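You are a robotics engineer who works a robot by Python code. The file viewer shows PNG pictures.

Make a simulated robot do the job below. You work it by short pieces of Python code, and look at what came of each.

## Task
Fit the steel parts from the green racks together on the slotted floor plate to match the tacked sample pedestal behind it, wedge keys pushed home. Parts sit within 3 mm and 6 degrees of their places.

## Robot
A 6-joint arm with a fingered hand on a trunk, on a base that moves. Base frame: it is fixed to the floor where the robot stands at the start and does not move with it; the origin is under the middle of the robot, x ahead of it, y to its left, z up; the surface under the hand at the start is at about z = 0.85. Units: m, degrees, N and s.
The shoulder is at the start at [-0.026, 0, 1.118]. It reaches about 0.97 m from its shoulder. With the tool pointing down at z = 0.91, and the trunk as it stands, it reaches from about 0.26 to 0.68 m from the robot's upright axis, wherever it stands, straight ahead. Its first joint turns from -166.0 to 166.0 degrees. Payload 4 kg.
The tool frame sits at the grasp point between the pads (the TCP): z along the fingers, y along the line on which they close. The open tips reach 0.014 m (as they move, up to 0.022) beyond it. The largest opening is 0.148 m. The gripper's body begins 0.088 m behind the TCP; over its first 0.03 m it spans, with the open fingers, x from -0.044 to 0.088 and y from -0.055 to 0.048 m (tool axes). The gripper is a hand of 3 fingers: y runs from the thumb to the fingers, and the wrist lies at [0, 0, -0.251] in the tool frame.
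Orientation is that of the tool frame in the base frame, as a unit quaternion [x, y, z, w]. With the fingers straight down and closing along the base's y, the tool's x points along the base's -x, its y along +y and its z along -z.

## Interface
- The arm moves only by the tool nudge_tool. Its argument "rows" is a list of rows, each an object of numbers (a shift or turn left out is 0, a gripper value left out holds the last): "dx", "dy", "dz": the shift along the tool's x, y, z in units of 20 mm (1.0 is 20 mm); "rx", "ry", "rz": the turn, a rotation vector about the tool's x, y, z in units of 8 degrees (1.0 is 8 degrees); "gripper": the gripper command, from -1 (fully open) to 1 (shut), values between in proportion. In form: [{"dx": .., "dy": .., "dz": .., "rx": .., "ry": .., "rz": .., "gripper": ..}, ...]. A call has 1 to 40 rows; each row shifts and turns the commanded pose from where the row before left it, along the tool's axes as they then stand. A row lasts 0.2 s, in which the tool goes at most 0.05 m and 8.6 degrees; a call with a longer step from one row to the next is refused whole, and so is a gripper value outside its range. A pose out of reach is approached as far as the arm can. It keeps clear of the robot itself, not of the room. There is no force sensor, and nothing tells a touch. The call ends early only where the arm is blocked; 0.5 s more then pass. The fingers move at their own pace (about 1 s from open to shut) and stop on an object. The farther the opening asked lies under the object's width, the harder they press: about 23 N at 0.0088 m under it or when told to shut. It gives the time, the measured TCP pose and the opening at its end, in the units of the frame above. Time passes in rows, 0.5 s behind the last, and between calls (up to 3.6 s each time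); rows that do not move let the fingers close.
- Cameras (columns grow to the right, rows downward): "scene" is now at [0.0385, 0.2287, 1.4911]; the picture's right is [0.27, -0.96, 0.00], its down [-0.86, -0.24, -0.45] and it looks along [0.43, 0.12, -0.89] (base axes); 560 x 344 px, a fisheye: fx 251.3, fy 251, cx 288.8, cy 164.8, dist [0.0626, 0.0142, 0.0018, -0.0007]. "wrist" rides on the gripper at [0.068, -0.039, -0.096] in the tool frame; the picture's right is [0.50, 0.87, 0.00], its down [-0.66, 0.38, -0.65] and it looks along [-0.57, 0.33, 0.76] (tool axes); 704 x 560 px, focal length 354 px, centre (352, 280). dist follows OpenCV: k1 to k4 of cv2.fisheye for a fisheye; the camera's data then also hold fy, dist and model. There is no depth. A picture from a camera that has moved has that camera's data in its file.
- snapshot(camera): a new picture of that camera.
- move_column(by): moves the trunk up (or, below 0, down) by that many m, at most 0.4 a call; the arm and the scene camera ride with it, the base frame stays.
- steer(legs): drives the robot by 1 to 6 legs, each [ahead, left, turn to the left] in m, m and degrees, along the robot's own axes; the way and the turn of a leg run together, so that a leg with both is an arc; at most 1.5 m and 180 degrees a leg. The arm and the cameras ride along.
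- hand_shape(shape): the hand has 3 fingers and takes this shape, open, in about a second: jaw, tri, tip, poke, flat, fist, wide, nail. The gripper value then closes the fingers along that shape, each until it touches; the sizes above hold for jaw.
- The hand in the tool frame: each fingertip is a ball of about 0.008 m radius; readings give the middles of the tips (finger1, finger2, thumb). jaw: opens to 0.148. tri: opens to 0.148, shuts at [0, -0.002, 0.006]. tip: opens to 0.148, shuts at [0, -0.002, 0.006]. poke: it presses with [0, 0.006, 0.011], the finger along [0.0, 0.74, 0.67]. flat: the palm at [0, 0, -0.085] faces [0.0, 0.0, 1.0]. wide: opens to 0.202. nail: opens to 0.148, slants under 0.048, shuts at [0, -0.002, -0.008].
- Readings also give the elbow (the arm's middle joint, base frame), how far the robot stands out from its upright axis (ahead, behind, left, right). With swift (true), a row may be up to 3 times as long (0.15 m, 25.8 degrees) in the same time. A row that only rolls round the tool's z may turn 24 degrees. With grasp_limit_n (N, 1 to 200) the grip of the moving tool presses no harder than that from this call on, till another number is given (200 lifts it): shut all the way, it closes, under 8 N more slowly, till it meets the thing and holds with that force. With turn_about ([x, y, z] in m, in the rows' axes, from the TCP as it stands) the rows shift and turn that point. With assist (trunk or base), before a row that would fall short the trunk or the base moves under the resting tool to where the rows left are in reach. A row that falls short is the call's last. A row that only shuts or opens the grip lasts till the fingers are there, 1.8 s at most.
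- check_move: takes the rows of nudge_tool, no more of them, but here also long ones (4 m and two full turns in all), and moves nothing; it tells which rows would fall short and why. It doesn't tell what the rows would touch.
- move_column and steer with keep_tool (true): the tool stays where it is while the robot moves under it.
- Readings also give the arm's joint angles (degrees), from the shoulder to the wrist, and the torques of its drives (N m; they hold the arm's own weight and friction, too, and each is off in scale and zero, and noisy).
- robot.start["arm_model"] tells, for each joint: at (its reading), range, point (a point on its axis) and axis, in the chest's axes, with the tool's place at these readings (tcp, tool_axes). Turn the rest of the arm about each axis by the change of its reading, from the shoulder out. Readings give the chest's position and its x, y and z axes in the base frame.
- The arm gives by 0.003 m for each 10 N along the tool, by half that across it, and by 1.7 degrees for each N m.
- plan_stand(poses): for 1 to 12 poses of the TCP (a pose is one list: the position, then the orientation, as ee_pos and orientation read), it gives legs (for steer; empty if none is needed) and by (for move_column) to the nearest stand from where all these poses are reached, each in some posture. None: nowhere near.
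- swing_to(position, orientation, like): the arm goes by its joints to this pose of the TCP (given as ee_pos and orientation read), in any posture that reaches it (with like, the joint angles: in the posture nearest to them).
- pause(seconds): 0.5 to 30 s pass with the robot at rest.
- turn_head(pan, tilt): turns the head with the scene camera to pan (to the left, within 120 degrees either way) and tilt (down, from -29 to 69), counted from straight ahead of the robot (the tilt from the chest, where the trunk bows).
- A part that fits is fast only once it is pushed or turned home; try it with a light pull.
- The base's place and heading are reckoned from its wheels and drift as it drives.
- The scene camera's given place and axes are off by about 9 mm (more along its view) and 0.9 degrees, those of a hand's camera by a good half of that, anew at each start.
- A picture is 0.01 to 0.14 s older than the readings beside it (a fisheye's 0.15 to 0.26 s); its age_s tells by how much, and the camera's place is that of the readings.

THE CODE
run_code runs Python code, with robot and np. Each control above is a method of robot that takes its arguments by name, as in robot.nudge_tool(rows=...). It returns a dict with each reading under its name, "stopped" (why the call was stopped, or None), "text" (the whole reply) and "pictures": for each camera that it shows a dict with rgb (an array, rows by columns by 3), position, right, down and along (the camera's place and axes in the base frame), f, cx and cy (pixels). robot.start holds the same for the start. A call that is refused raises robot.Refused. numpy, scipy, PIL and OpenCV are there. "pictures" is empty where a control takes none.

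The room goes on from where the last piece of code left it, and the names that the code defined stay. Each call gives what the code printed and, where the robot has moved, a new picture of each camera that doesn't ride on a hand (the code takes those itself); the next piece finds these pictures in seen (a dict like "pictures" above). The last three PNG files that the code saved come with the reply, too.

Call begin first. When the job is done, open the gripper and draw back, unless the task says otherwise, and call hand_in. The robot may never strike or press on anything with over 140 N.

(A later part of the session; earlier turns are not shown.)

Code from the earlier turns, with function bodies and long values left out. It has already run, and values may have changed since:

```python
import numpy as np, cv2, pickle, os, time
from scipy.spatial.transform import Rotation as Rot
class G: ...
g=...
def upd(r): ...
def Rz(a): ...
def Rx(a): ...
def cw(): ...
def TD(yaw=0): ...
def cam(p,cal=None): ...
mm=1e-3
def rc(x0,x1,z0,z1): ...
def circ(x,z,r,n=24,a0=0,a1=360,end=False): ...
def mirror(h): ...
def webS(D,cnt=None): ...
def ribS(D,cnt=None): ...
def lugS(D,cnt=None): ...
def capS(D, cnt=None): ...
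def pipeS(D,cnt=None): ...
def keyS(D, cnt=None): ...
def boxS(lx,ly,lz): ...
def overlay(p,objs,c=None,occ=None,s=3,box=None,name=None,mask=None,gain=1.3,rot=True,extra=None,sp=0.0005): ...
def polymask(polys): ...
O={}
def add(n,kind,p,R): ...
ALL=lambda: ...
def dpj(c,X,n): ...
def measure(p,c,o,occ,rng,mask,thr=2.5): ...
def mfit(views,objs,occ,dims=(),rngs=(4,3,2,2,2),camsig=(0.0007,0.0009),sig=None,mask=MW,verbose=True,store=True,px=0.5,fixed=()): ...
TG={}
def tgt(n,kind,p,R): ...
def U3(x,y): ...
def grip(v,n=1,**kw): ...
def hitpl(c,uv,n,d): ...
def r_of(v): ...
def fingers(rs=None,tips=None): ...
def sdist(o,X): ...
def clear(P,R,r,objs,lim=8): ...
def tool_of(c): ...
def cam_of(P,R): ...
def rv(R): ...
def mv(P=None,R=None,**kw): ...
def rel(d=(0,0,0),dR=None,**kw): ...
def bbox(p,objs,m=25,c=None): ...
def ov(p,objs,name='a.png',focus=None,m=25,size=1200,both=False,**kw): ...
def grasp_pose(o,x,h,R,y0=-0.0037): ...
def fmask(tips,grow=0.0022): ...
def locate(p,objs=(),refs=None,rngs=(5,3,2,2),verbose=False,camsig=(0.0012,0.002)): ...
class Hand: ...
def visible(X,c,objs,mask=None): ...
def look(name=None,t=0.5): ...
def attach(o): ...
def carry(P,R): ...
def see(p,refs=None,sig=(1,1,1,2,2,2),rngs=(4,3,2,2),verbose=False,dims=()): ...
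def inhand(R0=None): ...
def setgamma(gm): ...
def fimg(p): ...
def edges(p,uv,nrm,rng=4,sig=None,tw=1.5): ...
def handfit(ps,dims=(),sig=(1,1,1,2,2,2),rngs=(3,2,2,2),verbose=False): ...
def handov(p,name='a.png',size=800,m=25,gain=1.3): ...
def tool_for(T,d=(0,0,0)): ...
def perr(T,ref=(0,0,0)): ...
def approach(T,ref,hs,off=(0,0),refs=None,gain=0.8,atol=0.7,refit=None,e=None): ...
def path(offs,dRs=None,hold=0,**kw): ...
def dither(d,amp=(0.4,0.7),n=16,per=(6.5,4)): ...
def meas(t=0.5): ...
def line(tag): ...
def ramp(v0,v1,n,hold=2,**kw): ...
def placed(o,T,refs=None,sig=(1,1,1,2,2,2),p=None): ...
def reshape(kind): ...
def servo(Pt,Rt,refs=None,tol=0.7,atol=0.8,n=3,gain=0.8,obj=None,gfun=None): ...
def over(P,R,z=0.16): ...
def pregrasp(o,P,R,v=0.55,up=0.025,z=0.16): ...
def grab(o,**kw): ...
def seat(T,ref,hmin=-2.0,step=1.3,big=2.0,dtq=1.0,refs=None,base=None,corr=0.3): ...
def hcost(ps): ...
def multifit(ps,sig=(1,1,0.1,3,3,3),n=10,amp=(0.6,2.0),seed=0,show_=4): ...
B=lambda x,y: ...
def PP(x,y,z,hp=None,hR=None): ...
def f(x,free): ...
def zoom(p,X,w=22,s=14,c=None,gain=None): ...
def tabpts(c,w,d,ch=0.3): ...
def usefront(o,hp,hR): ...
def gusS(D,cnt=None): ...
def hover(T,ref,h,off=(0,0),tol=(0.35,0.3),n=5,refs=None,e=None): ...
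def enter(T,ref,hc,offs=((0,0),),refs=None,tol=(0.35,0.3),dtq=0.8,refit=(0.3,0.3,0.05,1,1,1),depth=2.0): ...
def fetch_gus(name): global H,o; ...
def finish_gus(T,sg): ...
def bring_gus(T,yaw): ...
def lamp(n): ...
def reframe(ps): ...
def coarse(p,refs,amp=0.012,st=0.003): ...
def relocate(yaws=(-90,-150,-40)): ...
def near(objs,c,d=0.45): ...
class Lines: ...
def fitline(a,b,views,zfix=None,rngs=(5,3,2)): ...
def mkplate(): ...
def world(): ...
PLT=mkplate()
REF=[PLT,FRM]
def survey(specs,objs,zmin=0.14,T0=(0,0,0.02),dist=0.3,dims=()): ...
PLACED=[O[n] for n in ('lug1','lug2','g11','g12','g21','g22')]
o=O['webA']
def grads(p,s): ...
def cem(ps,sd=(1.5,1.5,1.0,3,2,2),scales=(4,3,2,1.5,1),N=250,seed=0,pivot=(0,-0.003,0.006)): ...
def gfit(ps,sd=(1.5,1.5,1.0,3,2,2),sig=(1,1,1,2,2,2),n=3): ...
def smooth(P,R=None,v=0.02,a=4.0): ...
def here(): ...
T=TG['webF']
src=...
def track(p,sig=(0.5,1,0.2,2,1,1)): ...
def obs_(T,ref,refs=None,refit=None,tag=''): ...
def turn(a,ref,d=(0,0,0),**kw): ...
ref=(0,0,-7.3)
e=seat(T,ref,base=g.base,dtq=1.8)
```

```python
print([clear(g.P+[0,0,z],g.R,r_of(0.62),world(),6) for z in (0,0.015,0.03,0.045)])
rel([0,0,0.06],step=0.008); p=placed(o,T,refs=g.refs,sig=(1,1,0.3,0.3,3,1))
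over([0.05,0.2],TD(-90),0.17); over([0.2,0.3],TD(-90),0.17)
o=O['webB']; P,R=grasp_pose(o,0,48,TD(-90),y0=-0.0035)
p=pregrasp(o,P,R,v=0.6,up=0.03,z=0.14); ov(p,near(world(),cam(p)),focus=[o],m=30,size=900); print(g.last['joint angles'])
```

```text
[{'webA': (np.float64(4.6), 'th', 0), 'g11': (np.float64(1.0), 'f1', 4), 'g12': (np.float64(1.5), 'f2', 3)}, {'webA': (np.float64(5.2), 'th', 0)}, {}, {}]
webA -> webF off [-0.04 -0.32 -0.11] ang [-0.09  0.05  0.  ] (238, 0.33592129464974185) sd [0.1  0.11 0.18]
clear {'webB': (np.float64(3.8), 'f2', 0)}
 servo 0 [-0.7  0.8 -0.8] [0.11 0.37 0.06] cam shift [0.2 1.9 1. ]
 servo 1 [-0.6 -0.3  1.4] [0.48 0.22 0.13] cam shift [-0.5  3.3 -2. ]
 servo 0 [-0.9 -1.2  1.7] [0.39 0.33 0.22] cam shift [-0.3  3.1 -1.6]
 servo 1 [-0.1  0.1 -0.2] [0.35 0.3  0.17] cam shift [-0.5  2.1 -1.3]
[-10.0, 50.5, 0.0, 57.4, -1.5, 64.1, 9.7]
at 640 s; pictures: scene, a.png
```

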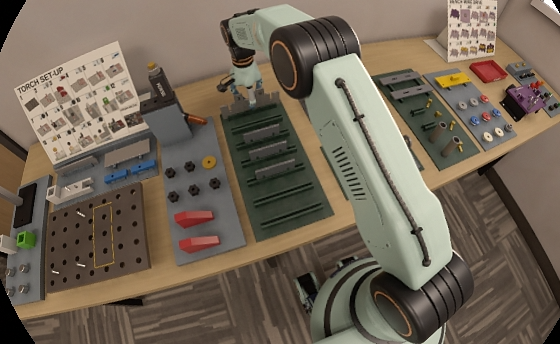

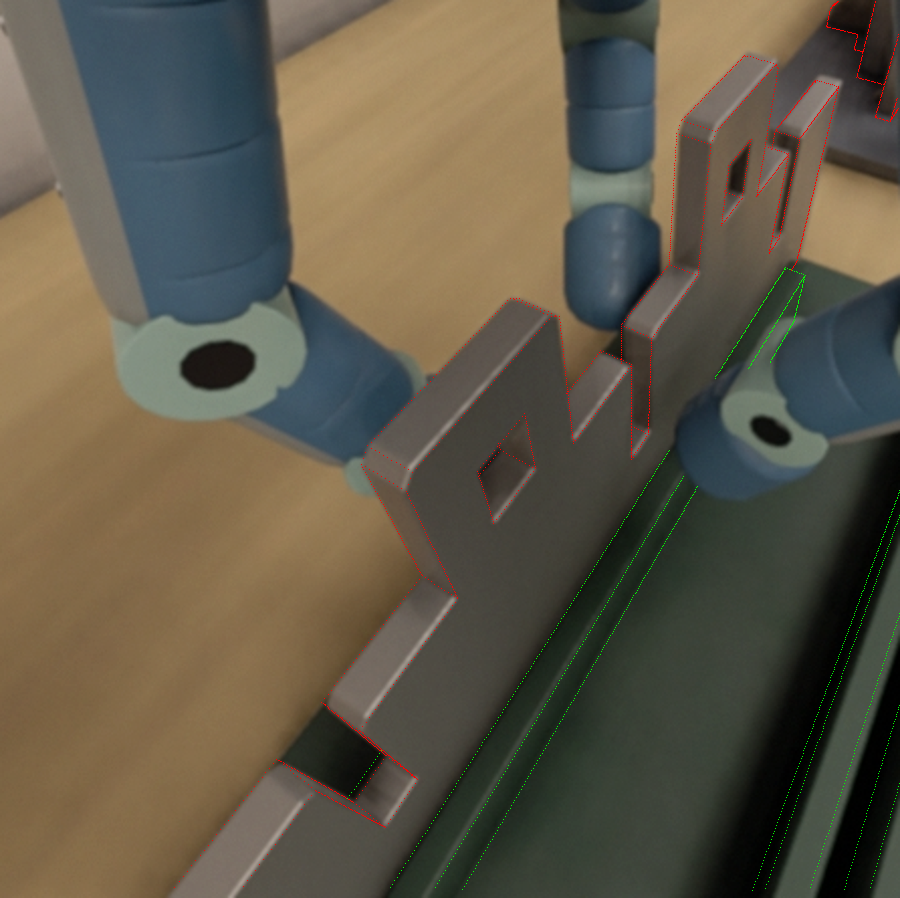

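```python
p=grab(o); rel([0,0,0.008],step=0.003); p=look(); gfit([p],n=1); print(g.last['fingertips'])
assert abs(rv(g.hR@g.hR0.T)[1])<3
rel([0,0,0.022],step=0.003); p=look(); gfit([p],n=1); print(g.last['fingertips'])
assert abs(rv(g.hR@g.hR0.T)[1])<3 and abs(g.hp[2]-g.hpre[2])<0.002
P=here(); smooth([P[0]-0.02,P[1],0.15]); smooth([0.0,0.28,0.17])
T=TG['webN']; P,R=tool_for(T,(3,0,100)); print(rv(R@TD(-90).T)); smooth(P,R)
PLACED.append(O['webA']); g.refs=REF+PLACED
p=look(); gfit([p],n=2); carry(*tool_of(cam(p))); locate(p,[],g.refs); carry(g.P,g.R); print(perr(T,ref))
ov(p,[o]+REF+PLACED,focus=[o,PLT],m=5);
```

```text
grab w 0.0056 [[0.0049, 0.0015, 0.0035], [-0.0053, 0.0023, 0.0046], [0.0, -0.009, 0.0035]] hp before [ 0.42 -3.59 54.14] [ 0.29 -3.16 54.77]
111.0 in hand [ 0.42 -2.58 54.35] [-5.03  0.48  0.24] n191 r0.45 sd [0.08 0.1  0.12]
[[0.0036, 0.0019, 0.0044], [-0.0053, 0.0023, 0.0046], [0.0, -0.009, 0.0035]]
131.0 in hand [ 0.24 -1.58 54.57] [-6.54  0.2   0.24] n200 r0.24 sd [0.08 0.06 0.13]
[[0.0036, 0.0019, 0.0044], [-0.0058, 0.0018, 0.0036], [0.0, -0.009, 0.0035]]
[-0.5367  6.6292 -0.0007]
119.0 in hand [ 0.05 -0.27 54.54] [-8.24 -0.06  0.18] n205 r0.36 sd [0.09 0.09 0.13]
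119.0 in hand [ 0.05 -0.27 54.54] [-8.24 -0.06  0.18] n205 r0.36 sd [0.09 0.09 0.13]
(array([  5.133 ,   0.4443, 100.9413]), array([-0.1828, -1.5879,  0.0905]))
at 658 s; pictures: scene, a.png
```

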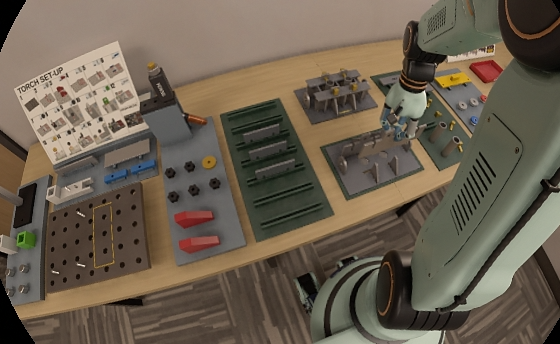

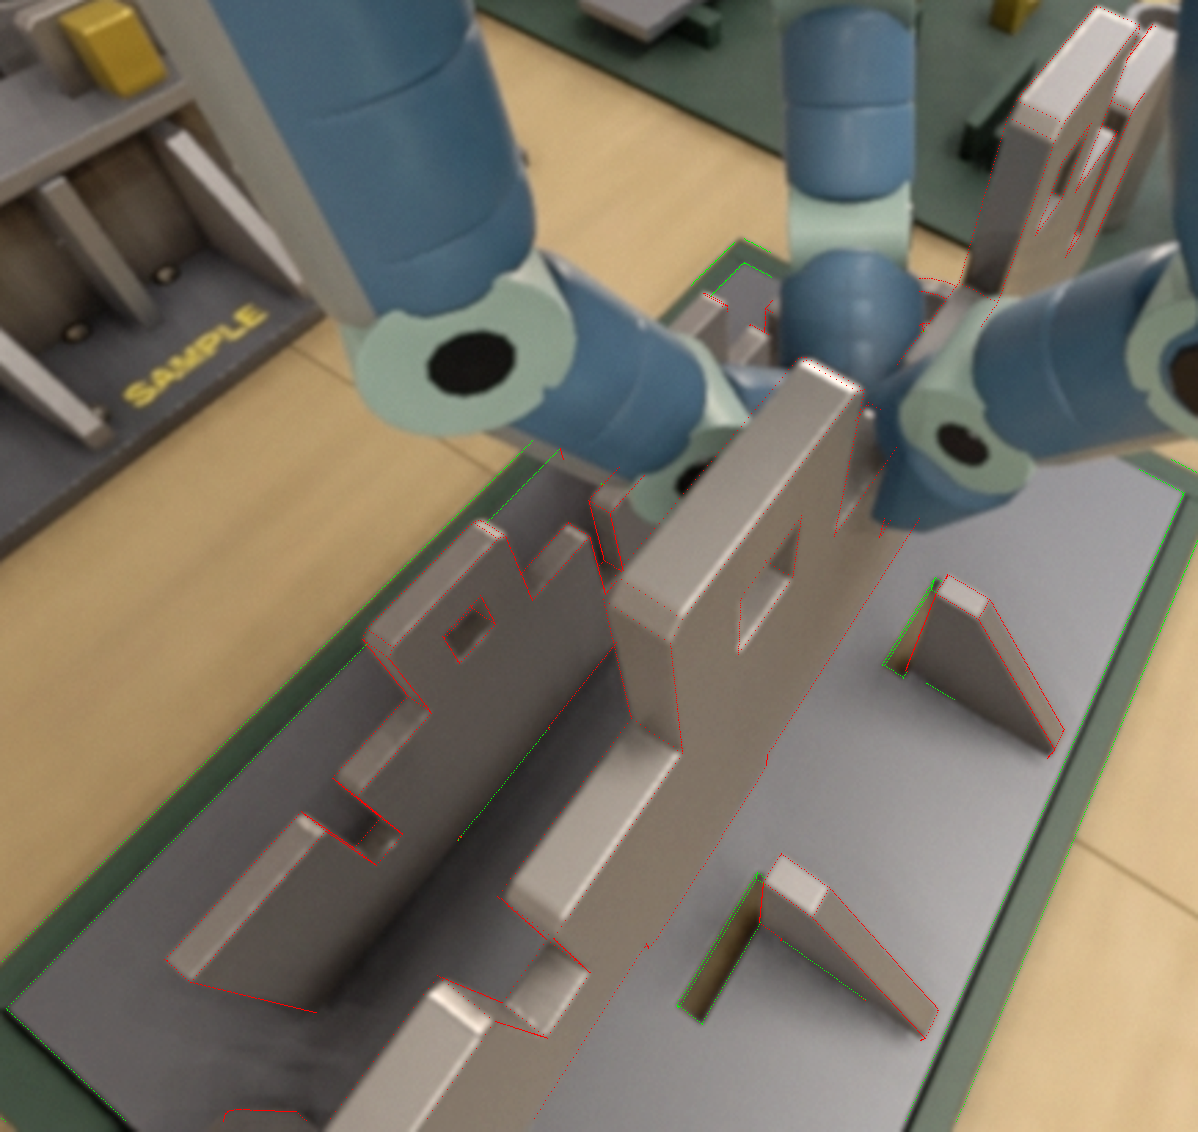

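```python
turn([0.15,3.2,-0.1],ref,d=(-1.5,-0.4,-28),step=0.004); e,a=obs_(T,ref)
e,a=approach(T,ref,[45,25,14],off=(3,0),atol=2)
print([clear(*tool_for(T),r,[q for q in world() if q is not o],6) for r in (0.01,r_of(0.62))])
assert abs(a[1]-0.6)<0.8
turn([-a[0],0,-a[2]],ref,d=(0.6-e[0],-e[1],10.3-e[2]),step=0.003); e,a=obs_(T,ref)
ok=enter(T,ref,7.3,offs=[(0.1,0)],tol=(0.35,0.4),refit=None)
ov(g.p,[o]+REF+PLACED,focus=[o],m=5);
```

```text
err [ 3.49 -1.3  72.82] ang [-0.2   1.04 -0.36] s-c [ 0.8 -0.9  0.9] tq [-15.04, -7.25] in hand [ 0.03 -0.01 54.56] [-8.58 -0.07  0.19] n203 r0.
start err [ 3.43 -1.25 72.76] ang [-0.19  1.04 -0.35] s-c [ 0.8 -0.9  0.9] tq [-14.82, -7.35] in hand [ 0.04  0.   54.6 ] [-8.58 -0.07  0.17] n202 r0.
h=45.0 err [ 2.8   0.21 43.97] ang [-0.25  0.9  -0.33] s-c [ 0.3 -0.4 -0.1] tq [-15.31, -6.77] in hand [ 0.07  0.12 54.65] [-8.71 -0.06  0.18] n217 r0.
h=25.0 err [ 3.36  0.27 25.4 ] ang [-0.2   0.89 -0.31] s-c [ 0.7 -0.2  0.4] tq [-15.83, -6.54] in hand [ 0.07  0.14 54.71] [-8.73 -0.05  0.16] n211 r0.
h=14.0 err [ 3.52  0.42 13.48] ang [-0.17  0.85 -0.34] s-c [ 1.1  0.1 -0.1] tq [-15.98, -6.36] in hand [ 0.07  0.18 54.78] [-8.76 -0.05  0.18] n211 r0.
[{}, {}]
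 err [-0.09 -0.47 10.66] ang [0.03 0.73 0.09] s-c [ 0.4 -0.3  0.3] tq [-15.84, -6.07] in hand [ 0.08  0.44 54.79] [-9.1  -0.03  0.3 ] n211 r0.
hover err [0.17 0.22 8.75] ang [0.03 1.   0.2 ] s-c [0.7 0.  0.4] tq [-16.1, -6.28] in hand [ 0.09  0.34 54.94] [-8.9  -0.04  0.18] n211 r0.
 down err [0.21 0.11 7.85] ang [0.03 1.02 0.19] s-c [ 0.8 -0.1  0.8] tq [-16.09, -6.11] in hand [ 0.1   0.35 55.01] [-8.89 -0.04  0.19] n210 r0.
 down err [-0.18  0.22  6.45] ang [0.06 0.86 0.14] s-c [ 0.3 -0.   0.8] tq [-16.14, -6.14] in hand [ 0.11  0.41 55.03] [-9.02 -0.02  0.23] n206 r0.
 down err [-0.16  0.11  5.07] ang [0.09 0.88 0.16] s-c [ 0.3 -0.2  0.7] tq [-16.32, -6.11] in hand [ 0.14  0.42 55.06] [-9.01  0.02  0.21] n199 r0.
entered
at 672 s; pictures: scene, a.png
```

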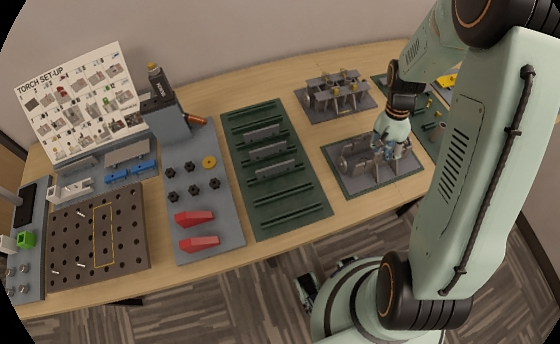

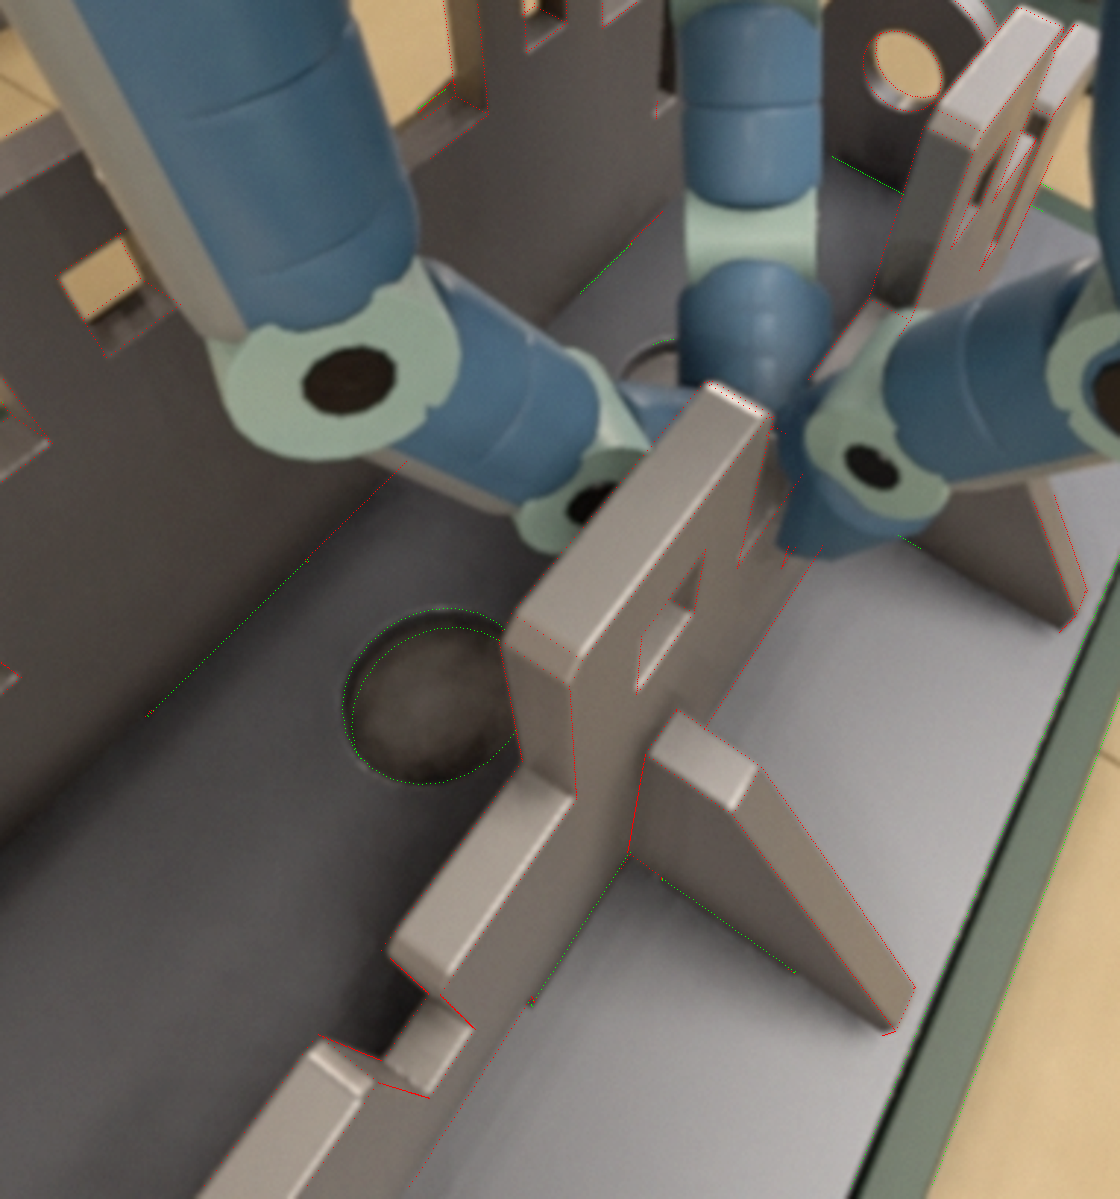

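```python
e=seat(T,ref,base=g.base,dtq=1.2,hmin=-1.5)
assert e[2]<0.8
rel([-0.0005,0,0]); e,a=obs_(T,ref)
r=grip(0.62,n=3); p=placed(o,T,refs=g.refs,sig=(1,1,0.3,0.3,3,1))
rel([0,0,0.06],step=0.008); p=placed(o,T,refs=g.refs,sig=(1,1,0.3,0.3,3,1))
PLACED.append(o); g.refs=REF+PLACED
rel([0,0,0.05]); upd(robot.hand_shape(shape='wide')); g.grip=-1
for q in PLACED: q.sig=(1,1,0.5,0.5,1,1)
V=survey([(-30,0),(-75,10),(-120,15),(-165,10),(-210,0)],PLACED,T0=(0,0,0.04))
for q in PLACED: print(q.name,np.round(rv(q.R@Rz(-90*np.round(rv(q.R)[2]/90))),1))
ov(V[1],PLACED+REF,focus=[PLT]+PLACED,m=10);
```

```text
seat 3.1 err [-0.13 -0.05  3.7 ] ang [0.08 0.85 0.15] s-c [ 0.3 -0.3  1.4] tq [-16.36, -6.21] in hand [ 0.13  0.46 55.07] [-9.04  0.    0.22] n192 r0.
seat 1.5 err [-0.1  -0.3   1.82] ang [-0.02  0.9   0.13] s-c [ 0.3 -0.5  1.1] tq [-16.44, -6.11] in hand [ 0.08  0.47 55.08] [-9.04 -0.1   0.24] n191 r0.
seat 0.2 err [0.3  0.56 0.03] ang [0.08 0.92 0.15] s-c [0.7 0.2 0.6] tq [-16.43, -6.07] in hand [ 0.17  0.46 55.08] [-9.02  0.    0.21] n184 r0.
seat -1.1 err [ 0.33  0.6  -0.25] ang [0.17 0.72 0.15] s-c [0.7 0.3 1.6] tq [-14.09, -5.19] in hand [ 0.24  0.62 55.03] [-9.29  0.1   0.2 ] n180 r0.
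contact at -0.25
 err [ 0.31  0.62 -0.26] ang [0.19 0.72 0.14] s-c [1.2 0.3 1.6] tq [-13.98, -5.17] in hand [ 0.26  0.62 55.04] [-9.29  0.12  0.2 ] n180 r0.
webB -> webN off [0.88 0.25 0.03] ang [-0.24 -0.57 -0.11] (78, 0.34289207529233134) sd [0.09 0.14 0.24]
webB -> webN off [ 0.39  0.41 -0.08] ang [-0.01 -0.02 -0.01] (256, 0.3652208388842052) sd [0.09 0.12 0.18]
n 7854 med 0.23
lug1 [  0.5 116.4   0.3] rot [-0.  -0.1  0.1] sd [0.23 0.08 0.16] [0.12 0.53 0.14] 551 0.32
lug2 [   0.5 -116.3    0. ] rot [-0.2  0.1  0.2] sd [0.17 0.13 0.14] [0.18 0.35 0.21] 535 0.23
g11 [56.  35.3 -0.1] rot [-0.1 -0.  -0.1] sd [0.15 0.12 0.18] [0.18 0.28 0.26] 388 0.28
g12 [ 55.7 -35.3  -0.9] rot [-0.3 -0.1  0.3] sd [0.15 0.19 0.18] [0.28 0.25 0.35] 418 0.22
g21 [-55.7  35.2  -0.4] rot [-0.2 -0.1  0.5] sd [0.15 0.13 0.17] [0.21 0.24 0.24] 385 0.11
g22 [-55.3 -35.   -0.8] rot [-0.3  0.   0.2] sd [0.14 0.15 0.15] [0.23 0.22 0.28] 393 0.15
webA [34.7 -0.4  0.1] rot [ 0.1 -0.   0. ] sd [0.07 0.06 0.07] [0.05 0.07 0.03] 1502 0.31
webB [-34.9   0.1   0. ] rot [0.  0.1 0. ] sd [0.08 0.06 0.07] [0.05 0.07 0.03] 1587 0.34

lug1 [ 0.6 -0.3 -1.2]
lug2 [-0.4  0.2  0. ]
g11 [-0.  -0.2  0.2]
g12 [0.2 0.3 0.8]
g21 [-0.2 -0.4 -0.2]
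g22 [ 0.  -0.7 -0.1]
webA [-0.  0.  0.]
webB [0.  0.1 0. ]
at 697 s; pictures: scene, a.png
```

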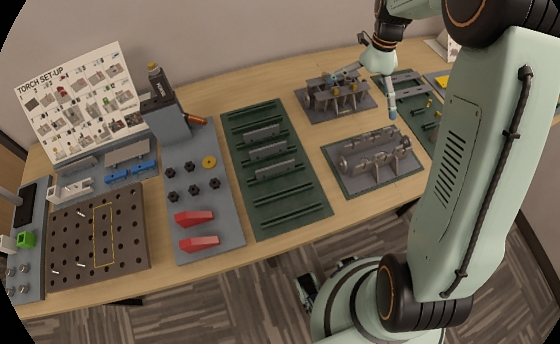

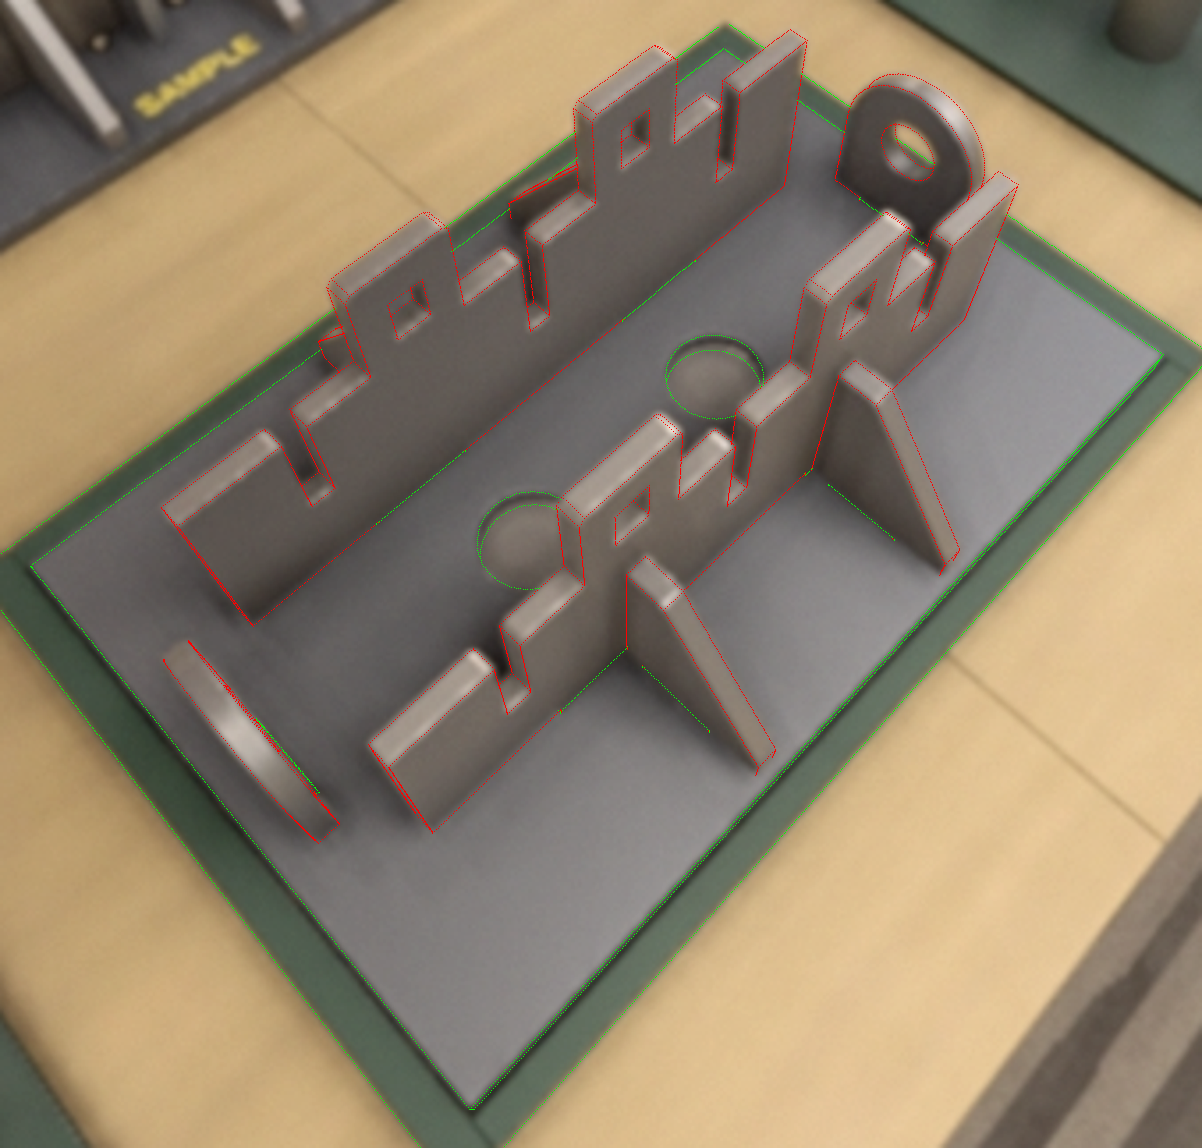

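```python
print(g.last['time'], g.last['shape'], cw()[0])
yawr=np.degrees(np.arctan2(O['webA'].p[1]-O['webB'].p[1],0.07)); cen=(O['webA'].p+O['webB'].p)/2; print(yawr,cen*1000)
for n,v in (('ribL',0.07),('ribM',0),('ribR',-0.07)): TG[n].p=np.array([cen[0],cen[1]+v,0]); TG[n].R=Rz(yawr)
for n,y in (('ribL',0),('ribR',-180)):
    P,R=grasp_pose(TG[n],0,50,TD(y),y0=-0.003); print(n,[clear(P,R,r,PLACED,6) for r in (0.007,0.015,0.02)])
for tilt in (0,10,15,20,25):
    R=TD(0)@Rx(-tilt); 
    for up in (0,8,16):
        P,_=grasp_pose(TG['ribM'],0,52+up,R,y0=-0.003); print(tilt,up,np.round(R[:,2],2),[min([v[0] for v in clear(P,R,r,PLACED,20).values()]+[20]) for r in (0.007,0.015,0.02)])
upd(robot.hand_shape(shape='jaw')); grip(0.6)
over([0,0.1],TD(-150),0.17); over([0.03,0.25],TD(-90),0.17)
o=O['rib1']; P,R=grasp_pose(o,0,50,TD(-90),y0=-0.003)
p=pregrasp(o,P,R,v=0.6,up=0.025,z=0.14); ov(p,near(world(),cam(p)),focus=[o],m=30,size=900);
```

```text
697.2 wide [ 0.1174 -0.0016  0.1708]
-0.39350660423546424 [-0.0914 -0.1319  0.0376]
ribL [{'webA': (np.float64(5.5), 'f2', 7), 'webB': (np.float64(5.4), 'f1', 7)}, {'webA': (np.float64(-0.3), 'f2', 7), 'webB': (np.float64(-0.3), 'f1', 7)}, {'webA': (np.float64(-3.5), 'f2', 6), 'webB': (np.float64(-3.6), 'f1', 6)}]
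ribR [{'webA': (np.float64(5.6), 'f1', 7), 'webB': (np.float64(5.4), 'f2', 7)}, {'webA': (np.float64(-0.2), 'f1', 7), 'webB': (np.float64(-0.3), 'f2', 7)}, {'webA': (np.float64(-3.5), 'f1', 6), 'webB': (np.float64(-3.6), 'f2', 6)}]
0 0 [ 0.  0. -1.] [np.float64(-8.0), np.float64(-11.8), np.float64(-11.6)]
0 8 [ 0.  0. -1.] [np.float64(-4.0), np.float64(-9.7), np.float64(-11.5)]
0 16 [ 0.  0. -1.] [np.float64(0.5), np.float64(-5.7), np.float64(-9.3)]
10 0 [ 0.    0.17 -0.98] [np.float64(-2.0), np.float64(-5.5), np.float64(-7.8)]
10 8 [ 0.    0.17 -0.98] [np.float64(1.2), np.float64(-4.0), np.float64(-6.5)]
10 16 [ 0.    0.17 -0.98] [np.float64(4.5), np.float64(-1.7), np.float64(-4.8)]
15 0 [ 0.    0.26 -0.97] [np.float64(1.6), np.float64(-2.3), np.float64(-4.5)]
15 8 [ 0.    0.26 -0.97] [np.float64(3.7), np.float64(-1.4), np.float64(-4.0)]
15 16 [ 0.    0.26 -0.97] [np.float64(6.5), np.float64(0.4), np.float64(-3.1)]
20 0 [ 0.    0.34 -0.94] [np.float64(5.0), np.float64(0.9), np.float64(-1.5)]
20 8 [ 0.    0.34 -0.94] [np.float64(6.3), np.float64(1.1), np.float64(-1.5)]
20 16 [ 0.    0.34 -0.94] [np.float64(8.7), np.float64(2.6), np.float64(-1.2)]
25 0 [ 0.    0.42 -0.91] [np.float64(8.1), np.float64(3.6), np.float64(0.6)]
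25 8 [ 0.    0.42 -0.91] [np.float64(9.0), np.float64(3.8), np.float64(0.6)]
25 16 [ 0.    0.42 -0.91] [np.float64(10.4), np.float64(4.3), np.float64(0.9)]
clear {'rib1': (np.float64(3.3), 'f1', 0)}
 servo 0 [ 1.   0.4 -0.6] [ 0.02 -0.   -0.01] cam shift [ 0.1  1.3 -0.8]
 servo 1 [ 0.6 -0.6  0.4] [ 0.02 -0.01 -0.02] cam shift [ 0.4  1.1 -1.2]
 servo 0 [-0.2 -0.3  0.7] [ 0.01 -0.01 -0.04] cam shift [-0.8  0.6 -1.3]
 servo 1 [-0.2 -0.3  0.8] [ 0.01 -0.02 -0.04] cam shift [-0.8  0.6 -1.3]
 servo 2 [ 0.3 -0.4  0.2] [ 0.01 -0.01 -0.04] cam shift [-0.4  2.  -1.4]
at 712 s; pictures: scene, a.png
```

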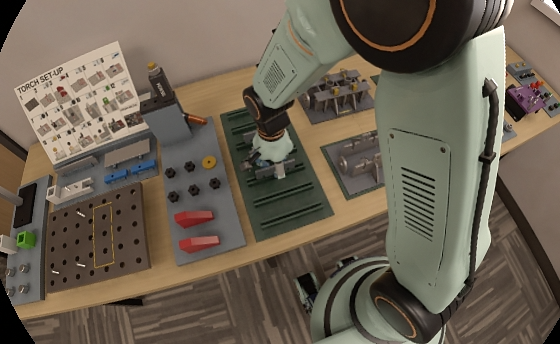

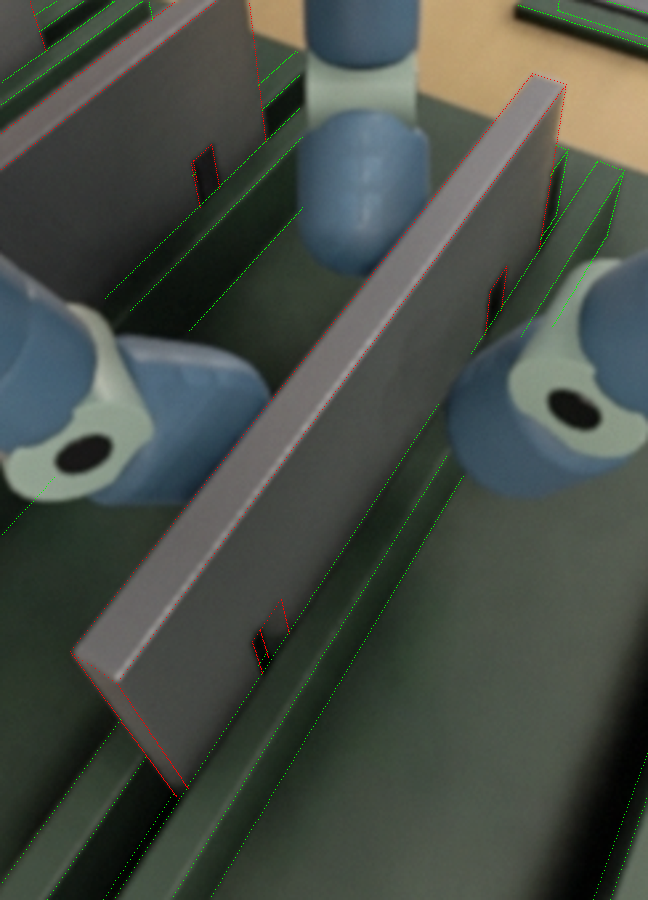

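```python
P,R=grasp_pose(o,0,52.5,TD(-90),y0=-0.003); rel([0,0,0.0025]); p=servo(P,R,n=1)
def lift_rib():
    p=grab(o); rel([0,0,0.008],step=0.003); p=look(); gfit([p],n=1,sd=(1,1,0.5,2,1.5,1.5),sig=(1,1,0.3,2,2,2)); print(g.last['fingertips'])
    assert abs(rv(g.hR@g.hR0.T)[1])<3
    rel([0,0,0.022],step=0.004); p=look(); gfit([p],n=1,sd=(1,1,0.5,2,1.5,1.5),sig=(1,1,0.3,2,2,2))
    assert abs(rv(g.hR@g.hR0.T)[1])<3 and abs(g.hp[2]-g.hpre[2])<0.002
    P=here(); smooth([P[0],P[1],0.18])
lift_rib()
T=TG['ribL']; P,R=tool_for(T,(0,0,115)); print(rv(R@TD(0).T)); smooth([0,0.17,0.18],TD(-45)); smooth(P,R)
p=look(); gfit([p],n=2,sd=(1,1,0.5,2,1.5,1.5),sig=(1,1,0.3,2,2,2)); carry(*tool_of(cam(p))); locate(p,[],g.refs); carry(g.P,g.R); ref=(0,0,0); print(perr(T,ref))
ov(p,[o]+REF+PLACED,focus=[o,PLT],m=5,size=1000); handov(p,'b.png',800);
```

```text
servo 0 [ 0.2 -0.4 -0.6] [-0.15 -0.01  0.  ] cam shift [-1.1  0.3 -1. ]
grab w 0.0069 [[0.0044, 0.0056, 0.0048], [-0.0061, 0.0049, 0.0041], [0.0002, -0.0107, 0.0047]] hp before [-0.47 -3.08 59.09] [-1.07 -3.71 61.34]
67.1 in hand [-1.62 -0.66 60.9 ] [-1.71 -0.65  0.4 ] n106 r0.23 sd [0.19 0.15 0.28]
[[0.0044, 0.0056, 0.0048], [-0.0061, 0.0049, 0.0041], [0.0002, -0.0107, 0.0047]]
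85.0 in hand [-0.65 -1.15 60.55] [-1.42  0.3   0.43] n111 r0.14 sd [0.12 0.11 0.28]
[-1.0913 -0.191   0.0602]
65.5 in hand [-1.68 -1.32 59.85] [-1.69 -0.69  0.91] n111 r0.31 sd [0.17 0.1  0.26]
64.5 in hand [-1.7  -1.31 59.9 ] [-1.7  -0.7   0.92] n109 r0.29 sd [0.17 0.1  0.26]
(array([  1.204 ,  -0.5571, 116.4319]), array([ 0.0659, -1.0157, -0.5889]))
at 731 s; pictures: scene, a.png, b.png
```

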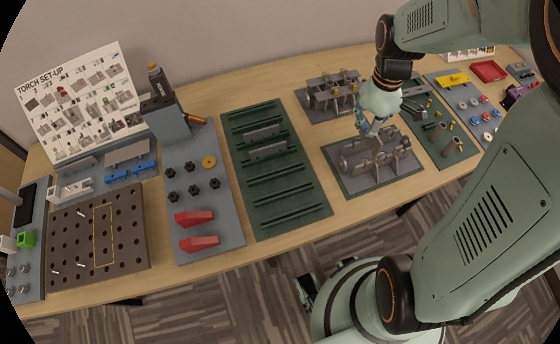

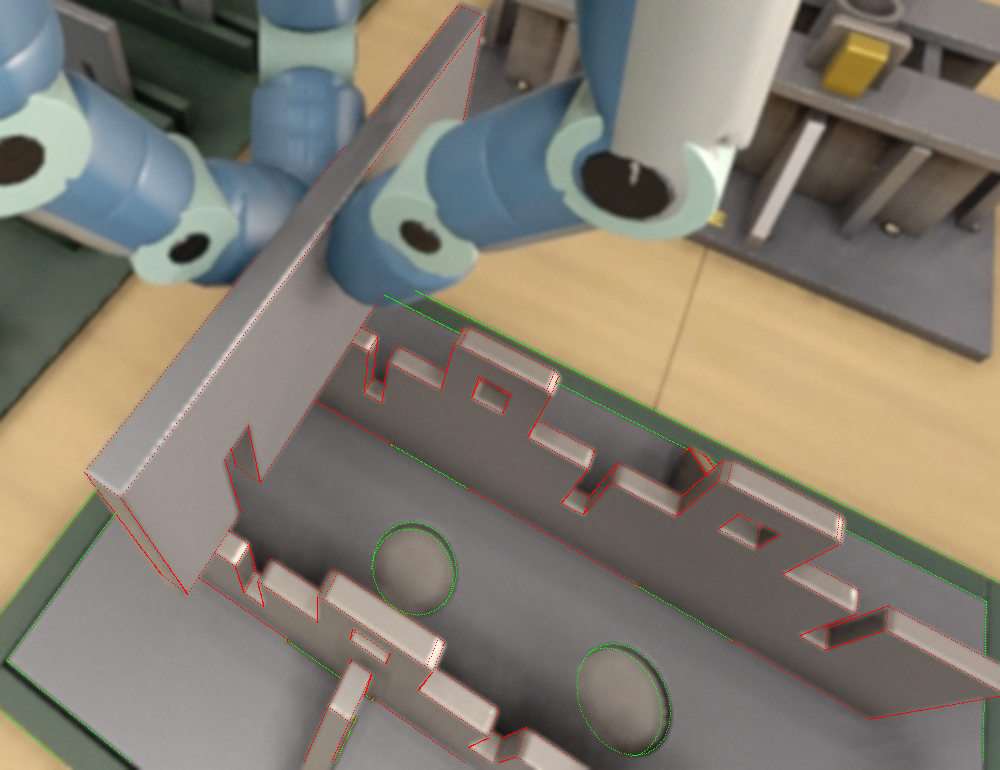

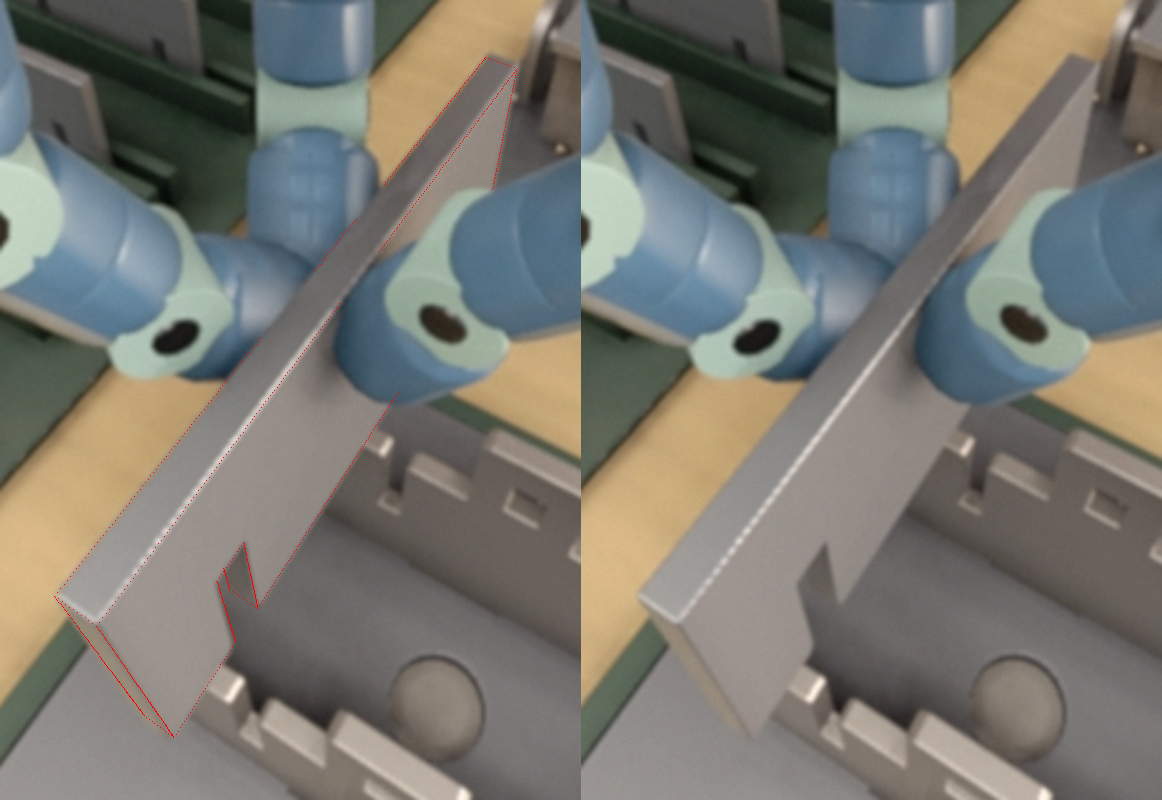

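```python
for k in range(3): handfit([p],sig=(1,1,1.5,2,2,2)); print(inhand())
g.refit=(0.5,0.7,0.1,1.5,1,1)
e,a=obs_(T,ref)
turn(-a,ref,d=(-e[0],-e[1],85-e[2]),step=0.008); e,a=obs_(T,ref)
e,a=approach(T,ref,[72,65,62.5],atol=0.5)
ov(g.p,[o]+REF+PLACED,focus=[o],m=15,size=1100);
```

```text
in hand [-1.26 -1.6  58.58] [-1.9  -0.46  0.8 ] n117 r0.25 sd [0.23 0.13 0.41]
in hand [-1.05 -1.69 58.25] [-1.95 -0.31  0.73] n116 r0.25 sd [0.26 0.13 0.4 ]
in hand [-0.9  -1.74 58.08] [-1.97 -0.23  0.7 ] n117 r0.23 sd [0.27 0.13 0.4 ]
 err [  0.39  -0.93 118.24] ang [ 0.35 -0.55 -0.4 ] s-c [ 0.9 -0.5  0.6] tq [-10.25, -7.66] in hand [-0.88 -1.74 58.07] [-1.97 -0.22  0.7 ] n115 r0.
 err [-0.86  1.24 84.51] ang [0.52 0.18 0.16] s-c [0.4 0.3 0.2] tq [-11.39, -7.14] in hand [-0.51 -1.75 58.07] [-1.98 -0.    0.64] n111 r0.
start err [-0.94  1.23 84.56] ang [0.53 0.27 0.19] s-c [0.4 0.3 0.2] tq [-11.03, -7.05] in hand [-0.41 -1.75 58.06] [-1.99  0.1   0.61] n109 r0.
h=72.0 err [ 0.35  0.09 72.56] ang [-0.15 -0.27  0.19] s-c [0.6 0.2 0.7] tq [-11.46, -6.81] in hand [-0.74 -1.74 58.04] [-1.93 -0.14  0.61] n115 r0.
h=65.0 err [ 0.68 -0.05 65.36] ang [-0.16 -0.38  0.15] s-c [1.  0.1 1.1] tq [-11.93, -6.84] in hand [-0.89 -1.75 58.04] [-1.94 -0.27  0.65] n113 r0.
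h=62.5 err [ 0.19 -1.04 62.41] ang [-0.04 -0.24  0.19] s-c [ 1.3 -1.   1. ] tq [-11.5, -6.78] in hand [-0.64 -1.73 58.03] [-1.99 -0.11  0.66] n113 r0.
at 737 s; pictures: scene, a.png
```

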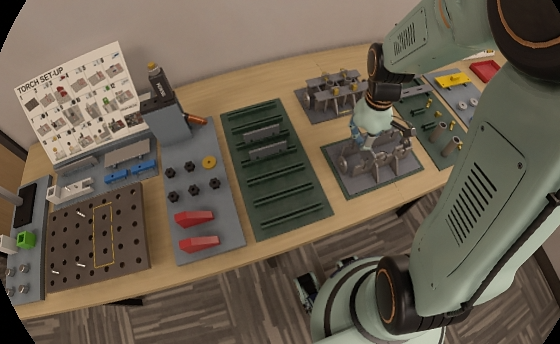

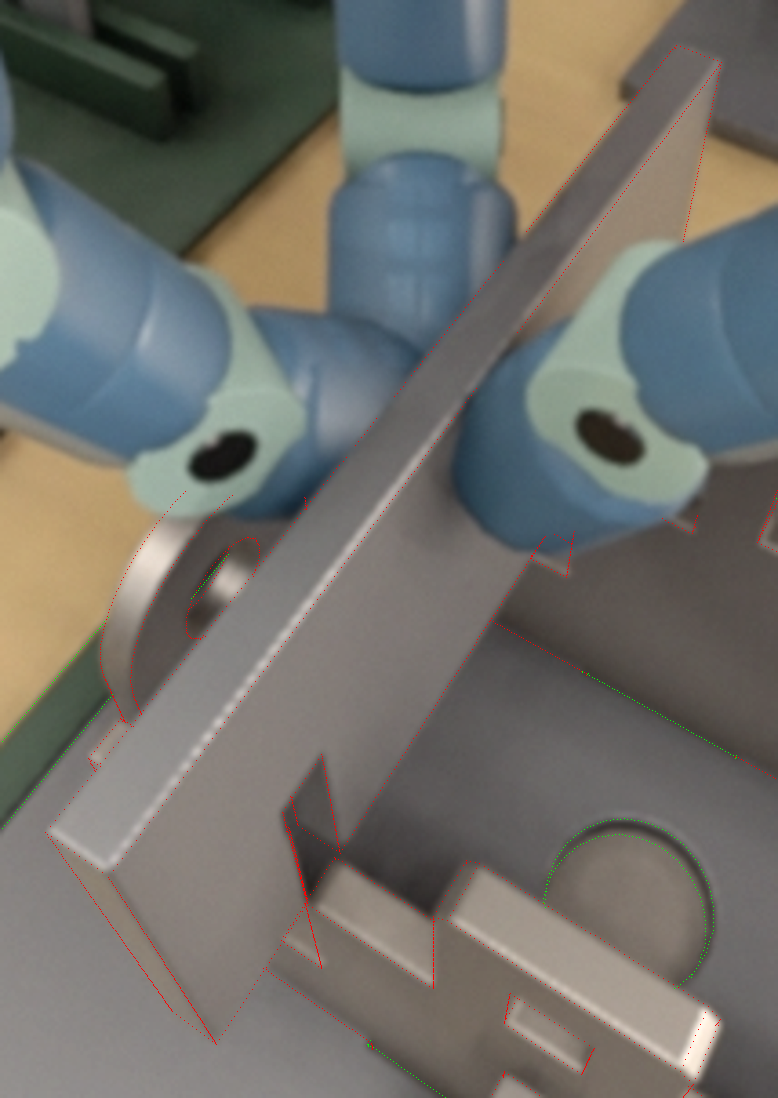

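```python
src=r'''
def sink(T,ref,hs,dtq=1.0,gain=0.5,off=(0,0),mx=0.6):
    e=perr(T,ref)[0]; base=g.last['joint torques'][1]
    for h in hs:
        rel(np.array([np.clip((off[0]-e[0])*gain,-mx,mx),np.clip((off[1]-e[1])*gain,-mx,mx),h-g.h])*mm,step=0.002); g.h=h; e,a=obs_(T,ref,tag='sink %.1f'%h); tq=g.last['joint torques'][1]
        if tq>base+dtq or e[2]>h+2.0: print('contact at',e[2].round(2)); return False,e
        base=0.5*base+0.5*tq
    return True,e
'''
open('h27.py','w').write(src); exec(src)
e=hover(T,ref,61.8,tol=(0.4,0.4),e=e); g.h=e[2]
ok,e=sink(T,ref,[60,58.5,57,54,48,42,37,34,32.5,31,29.5,28,26])
ov(g.p,[o]+REF+PLACED,focus=[o],m=15,size=1000);
```

```text
hover err [-0.58  0.29 61.52] ang [-0.03 -0.04  0.23] s-c [ 1.  -0.6  0.1] tq [-11.41, -6.83] in hand [-0.4  -1.72 58.03] [-2.02  0.09  0.62] n110 r0.
hover err [ 0.74 -0.2  61.69] ang [-0.13 -0.22  0.18] s-c [ 1.6 -0.8  0.3] tq [-11.71, -6.48] in hand [-0.68 -1.75 58.03] [-1.96 -0.1   0.65] n113 r0.
hover err [-0.41  0.15 61.79] ang [-0.06 -0.06  0.2 ] s-c [ 1.2 -0.6  0.4] tq [-11.21, -6.76] in hand [-0.42 -1.73 58.02] [-2.01  0.06  0.63] n112 r0.
hover err [-0.05  1.04 61.89] ang [-0.01  0.07  0.25] s-c [1.4 0.3 0.5] tq [-11.51, -6.48] in hand [-0.3  -1.72 58.02] [-2.03  0.2   0.6 ] n105 r0.
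hover err [ 0.14  0.02 62.01] ang [-0.09 -0.28  0.2 ] s-c [1.1 0.3 0.6] tq [-11.63, -6.57] in hand [-0.75 -1.75 58.01] [-1.95 -0.15  0.64] n114 r0.
sink 60.0 err [ 0.1  -1.   60.58] ang [-0.12 -0.42  0.15] s-c [ 1.  -0.7  1.2] tq [-11.76, -6.75] in hand [-0.9  -1.75 58.01] [-1.95 -0.3   0.7 ] n112 r0.
sink 58.5 err [ 0.77 -0.1  58.7 ] ang [-0.14 -0.46  0.18] s-c [ 1.5 -0.3  0.8] tq [-11.76, -6.71] in hand [-1.12 -1.74 58.02] [-1.93 -0.36  0.67] n109 r0.
sink 57.0 err [-0.3   0.3  56.82] ang [-0.08 -0.04  0.23] s-c [1.  0.  0.4] tq [-11.72, -6.65] in hand [-0.95 -1.68 58.02] [-2.02  0.07  0.6 ] n104 r0.
sink 54.0 err [-0.72  0.39 53.56] ang [-0.02  0.02  0.27] s-c [0.5 0.2 0.2] tq [-11.83, -6.34] in hand [-0.86 -1.68 58.03] [-2.03  0.15  0.59] n108 r0.
sink 48.0 err [-0.35  0.14 47.81] ang [-0.02  0.28  0.19] s-c [0.7 0.2 0.4] tq [-12.25, -6.39] in hand [-0.69 -1.66 58.03] [-2.07  0.38  0.61] n108 r0.
sink 42.0 err [-0.68  0.01 41.97] ang [ 0.33  0.28 -0.07] s-c [ 0.6 -0.2  0.6] tq [-12.14, -6.13] in hand [-0.33 -1.31 58.02] [-2.41  0.38  0.85] n105 r0.
sink 37.0 err [-0.35 -0.09 36.98] ang [ 0.21  0.03 -0.33] s-c [ 0.6 -0.2  0.6] tq [-12.46, -6.28] in hand [-0.27 -1.39 58.02] [-2.32  0.13  1.1 ] n101 r0.
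sink 34.0 err [ 0.16  0.65 34.06] ang [-0.03  0.06 -0.01] s-c [1.  0.7 0.7] tq [-12.48, -6.18] in hand [-0.24 -1.62 58.04] [-2.06  0.14  0.79] n98 r0.
sink 32.5 err [-0.71  0.35 31.71] ang [-0.03 -0.07 -0.48] s-c [ 0.2  0.7 -0.2] tq [-12.4, -6.01] in hand [-0.28 -1.62 58.04] [-2.05  0.08  0.81] n98 r0.
sink 31.0 err [-0.03  0.07 30.32] ang [-0.08 -0.09 -0.51] s-c [ 0.4  0.6 -0.1] tq [-12.49, -6.06] in hand [-0.32 -1.64 58.04] [-2.03  0.06  0.84] n99 r0.
sink 29.5 err [ 0.06  0.06 29.45] ang [-0.04 -0.1  -0.5 ] s-c [0.5 0.6 0.6] tq [-12.4, -5.93] in hand [-0.31 -1.61 58.04] [-2.05  0.06  0.84] n100 r0.
sink 28.0 err [ 0.12 -0.01 27.54] ang [-0.07 -0.1  -0.5 ] s-c [0.6 0.6 0.1] tq [-12.58, -6.02] in hand [-0.3  -1.64 58.04] [-2.03  0.04  0.84] n95 r0.
sink 26.0 err [ 0.25 -0.01 25.44] ang [-0.04 -0.07 -0.35] s-c [0.9 0.6 0. ] tq [-12.8, -6.08] in hand [-0.28 -1.61 58.04] [-2.06  0.04  0.7 ] n100 r0.
at 758 s; pictures: scene, a.png
```

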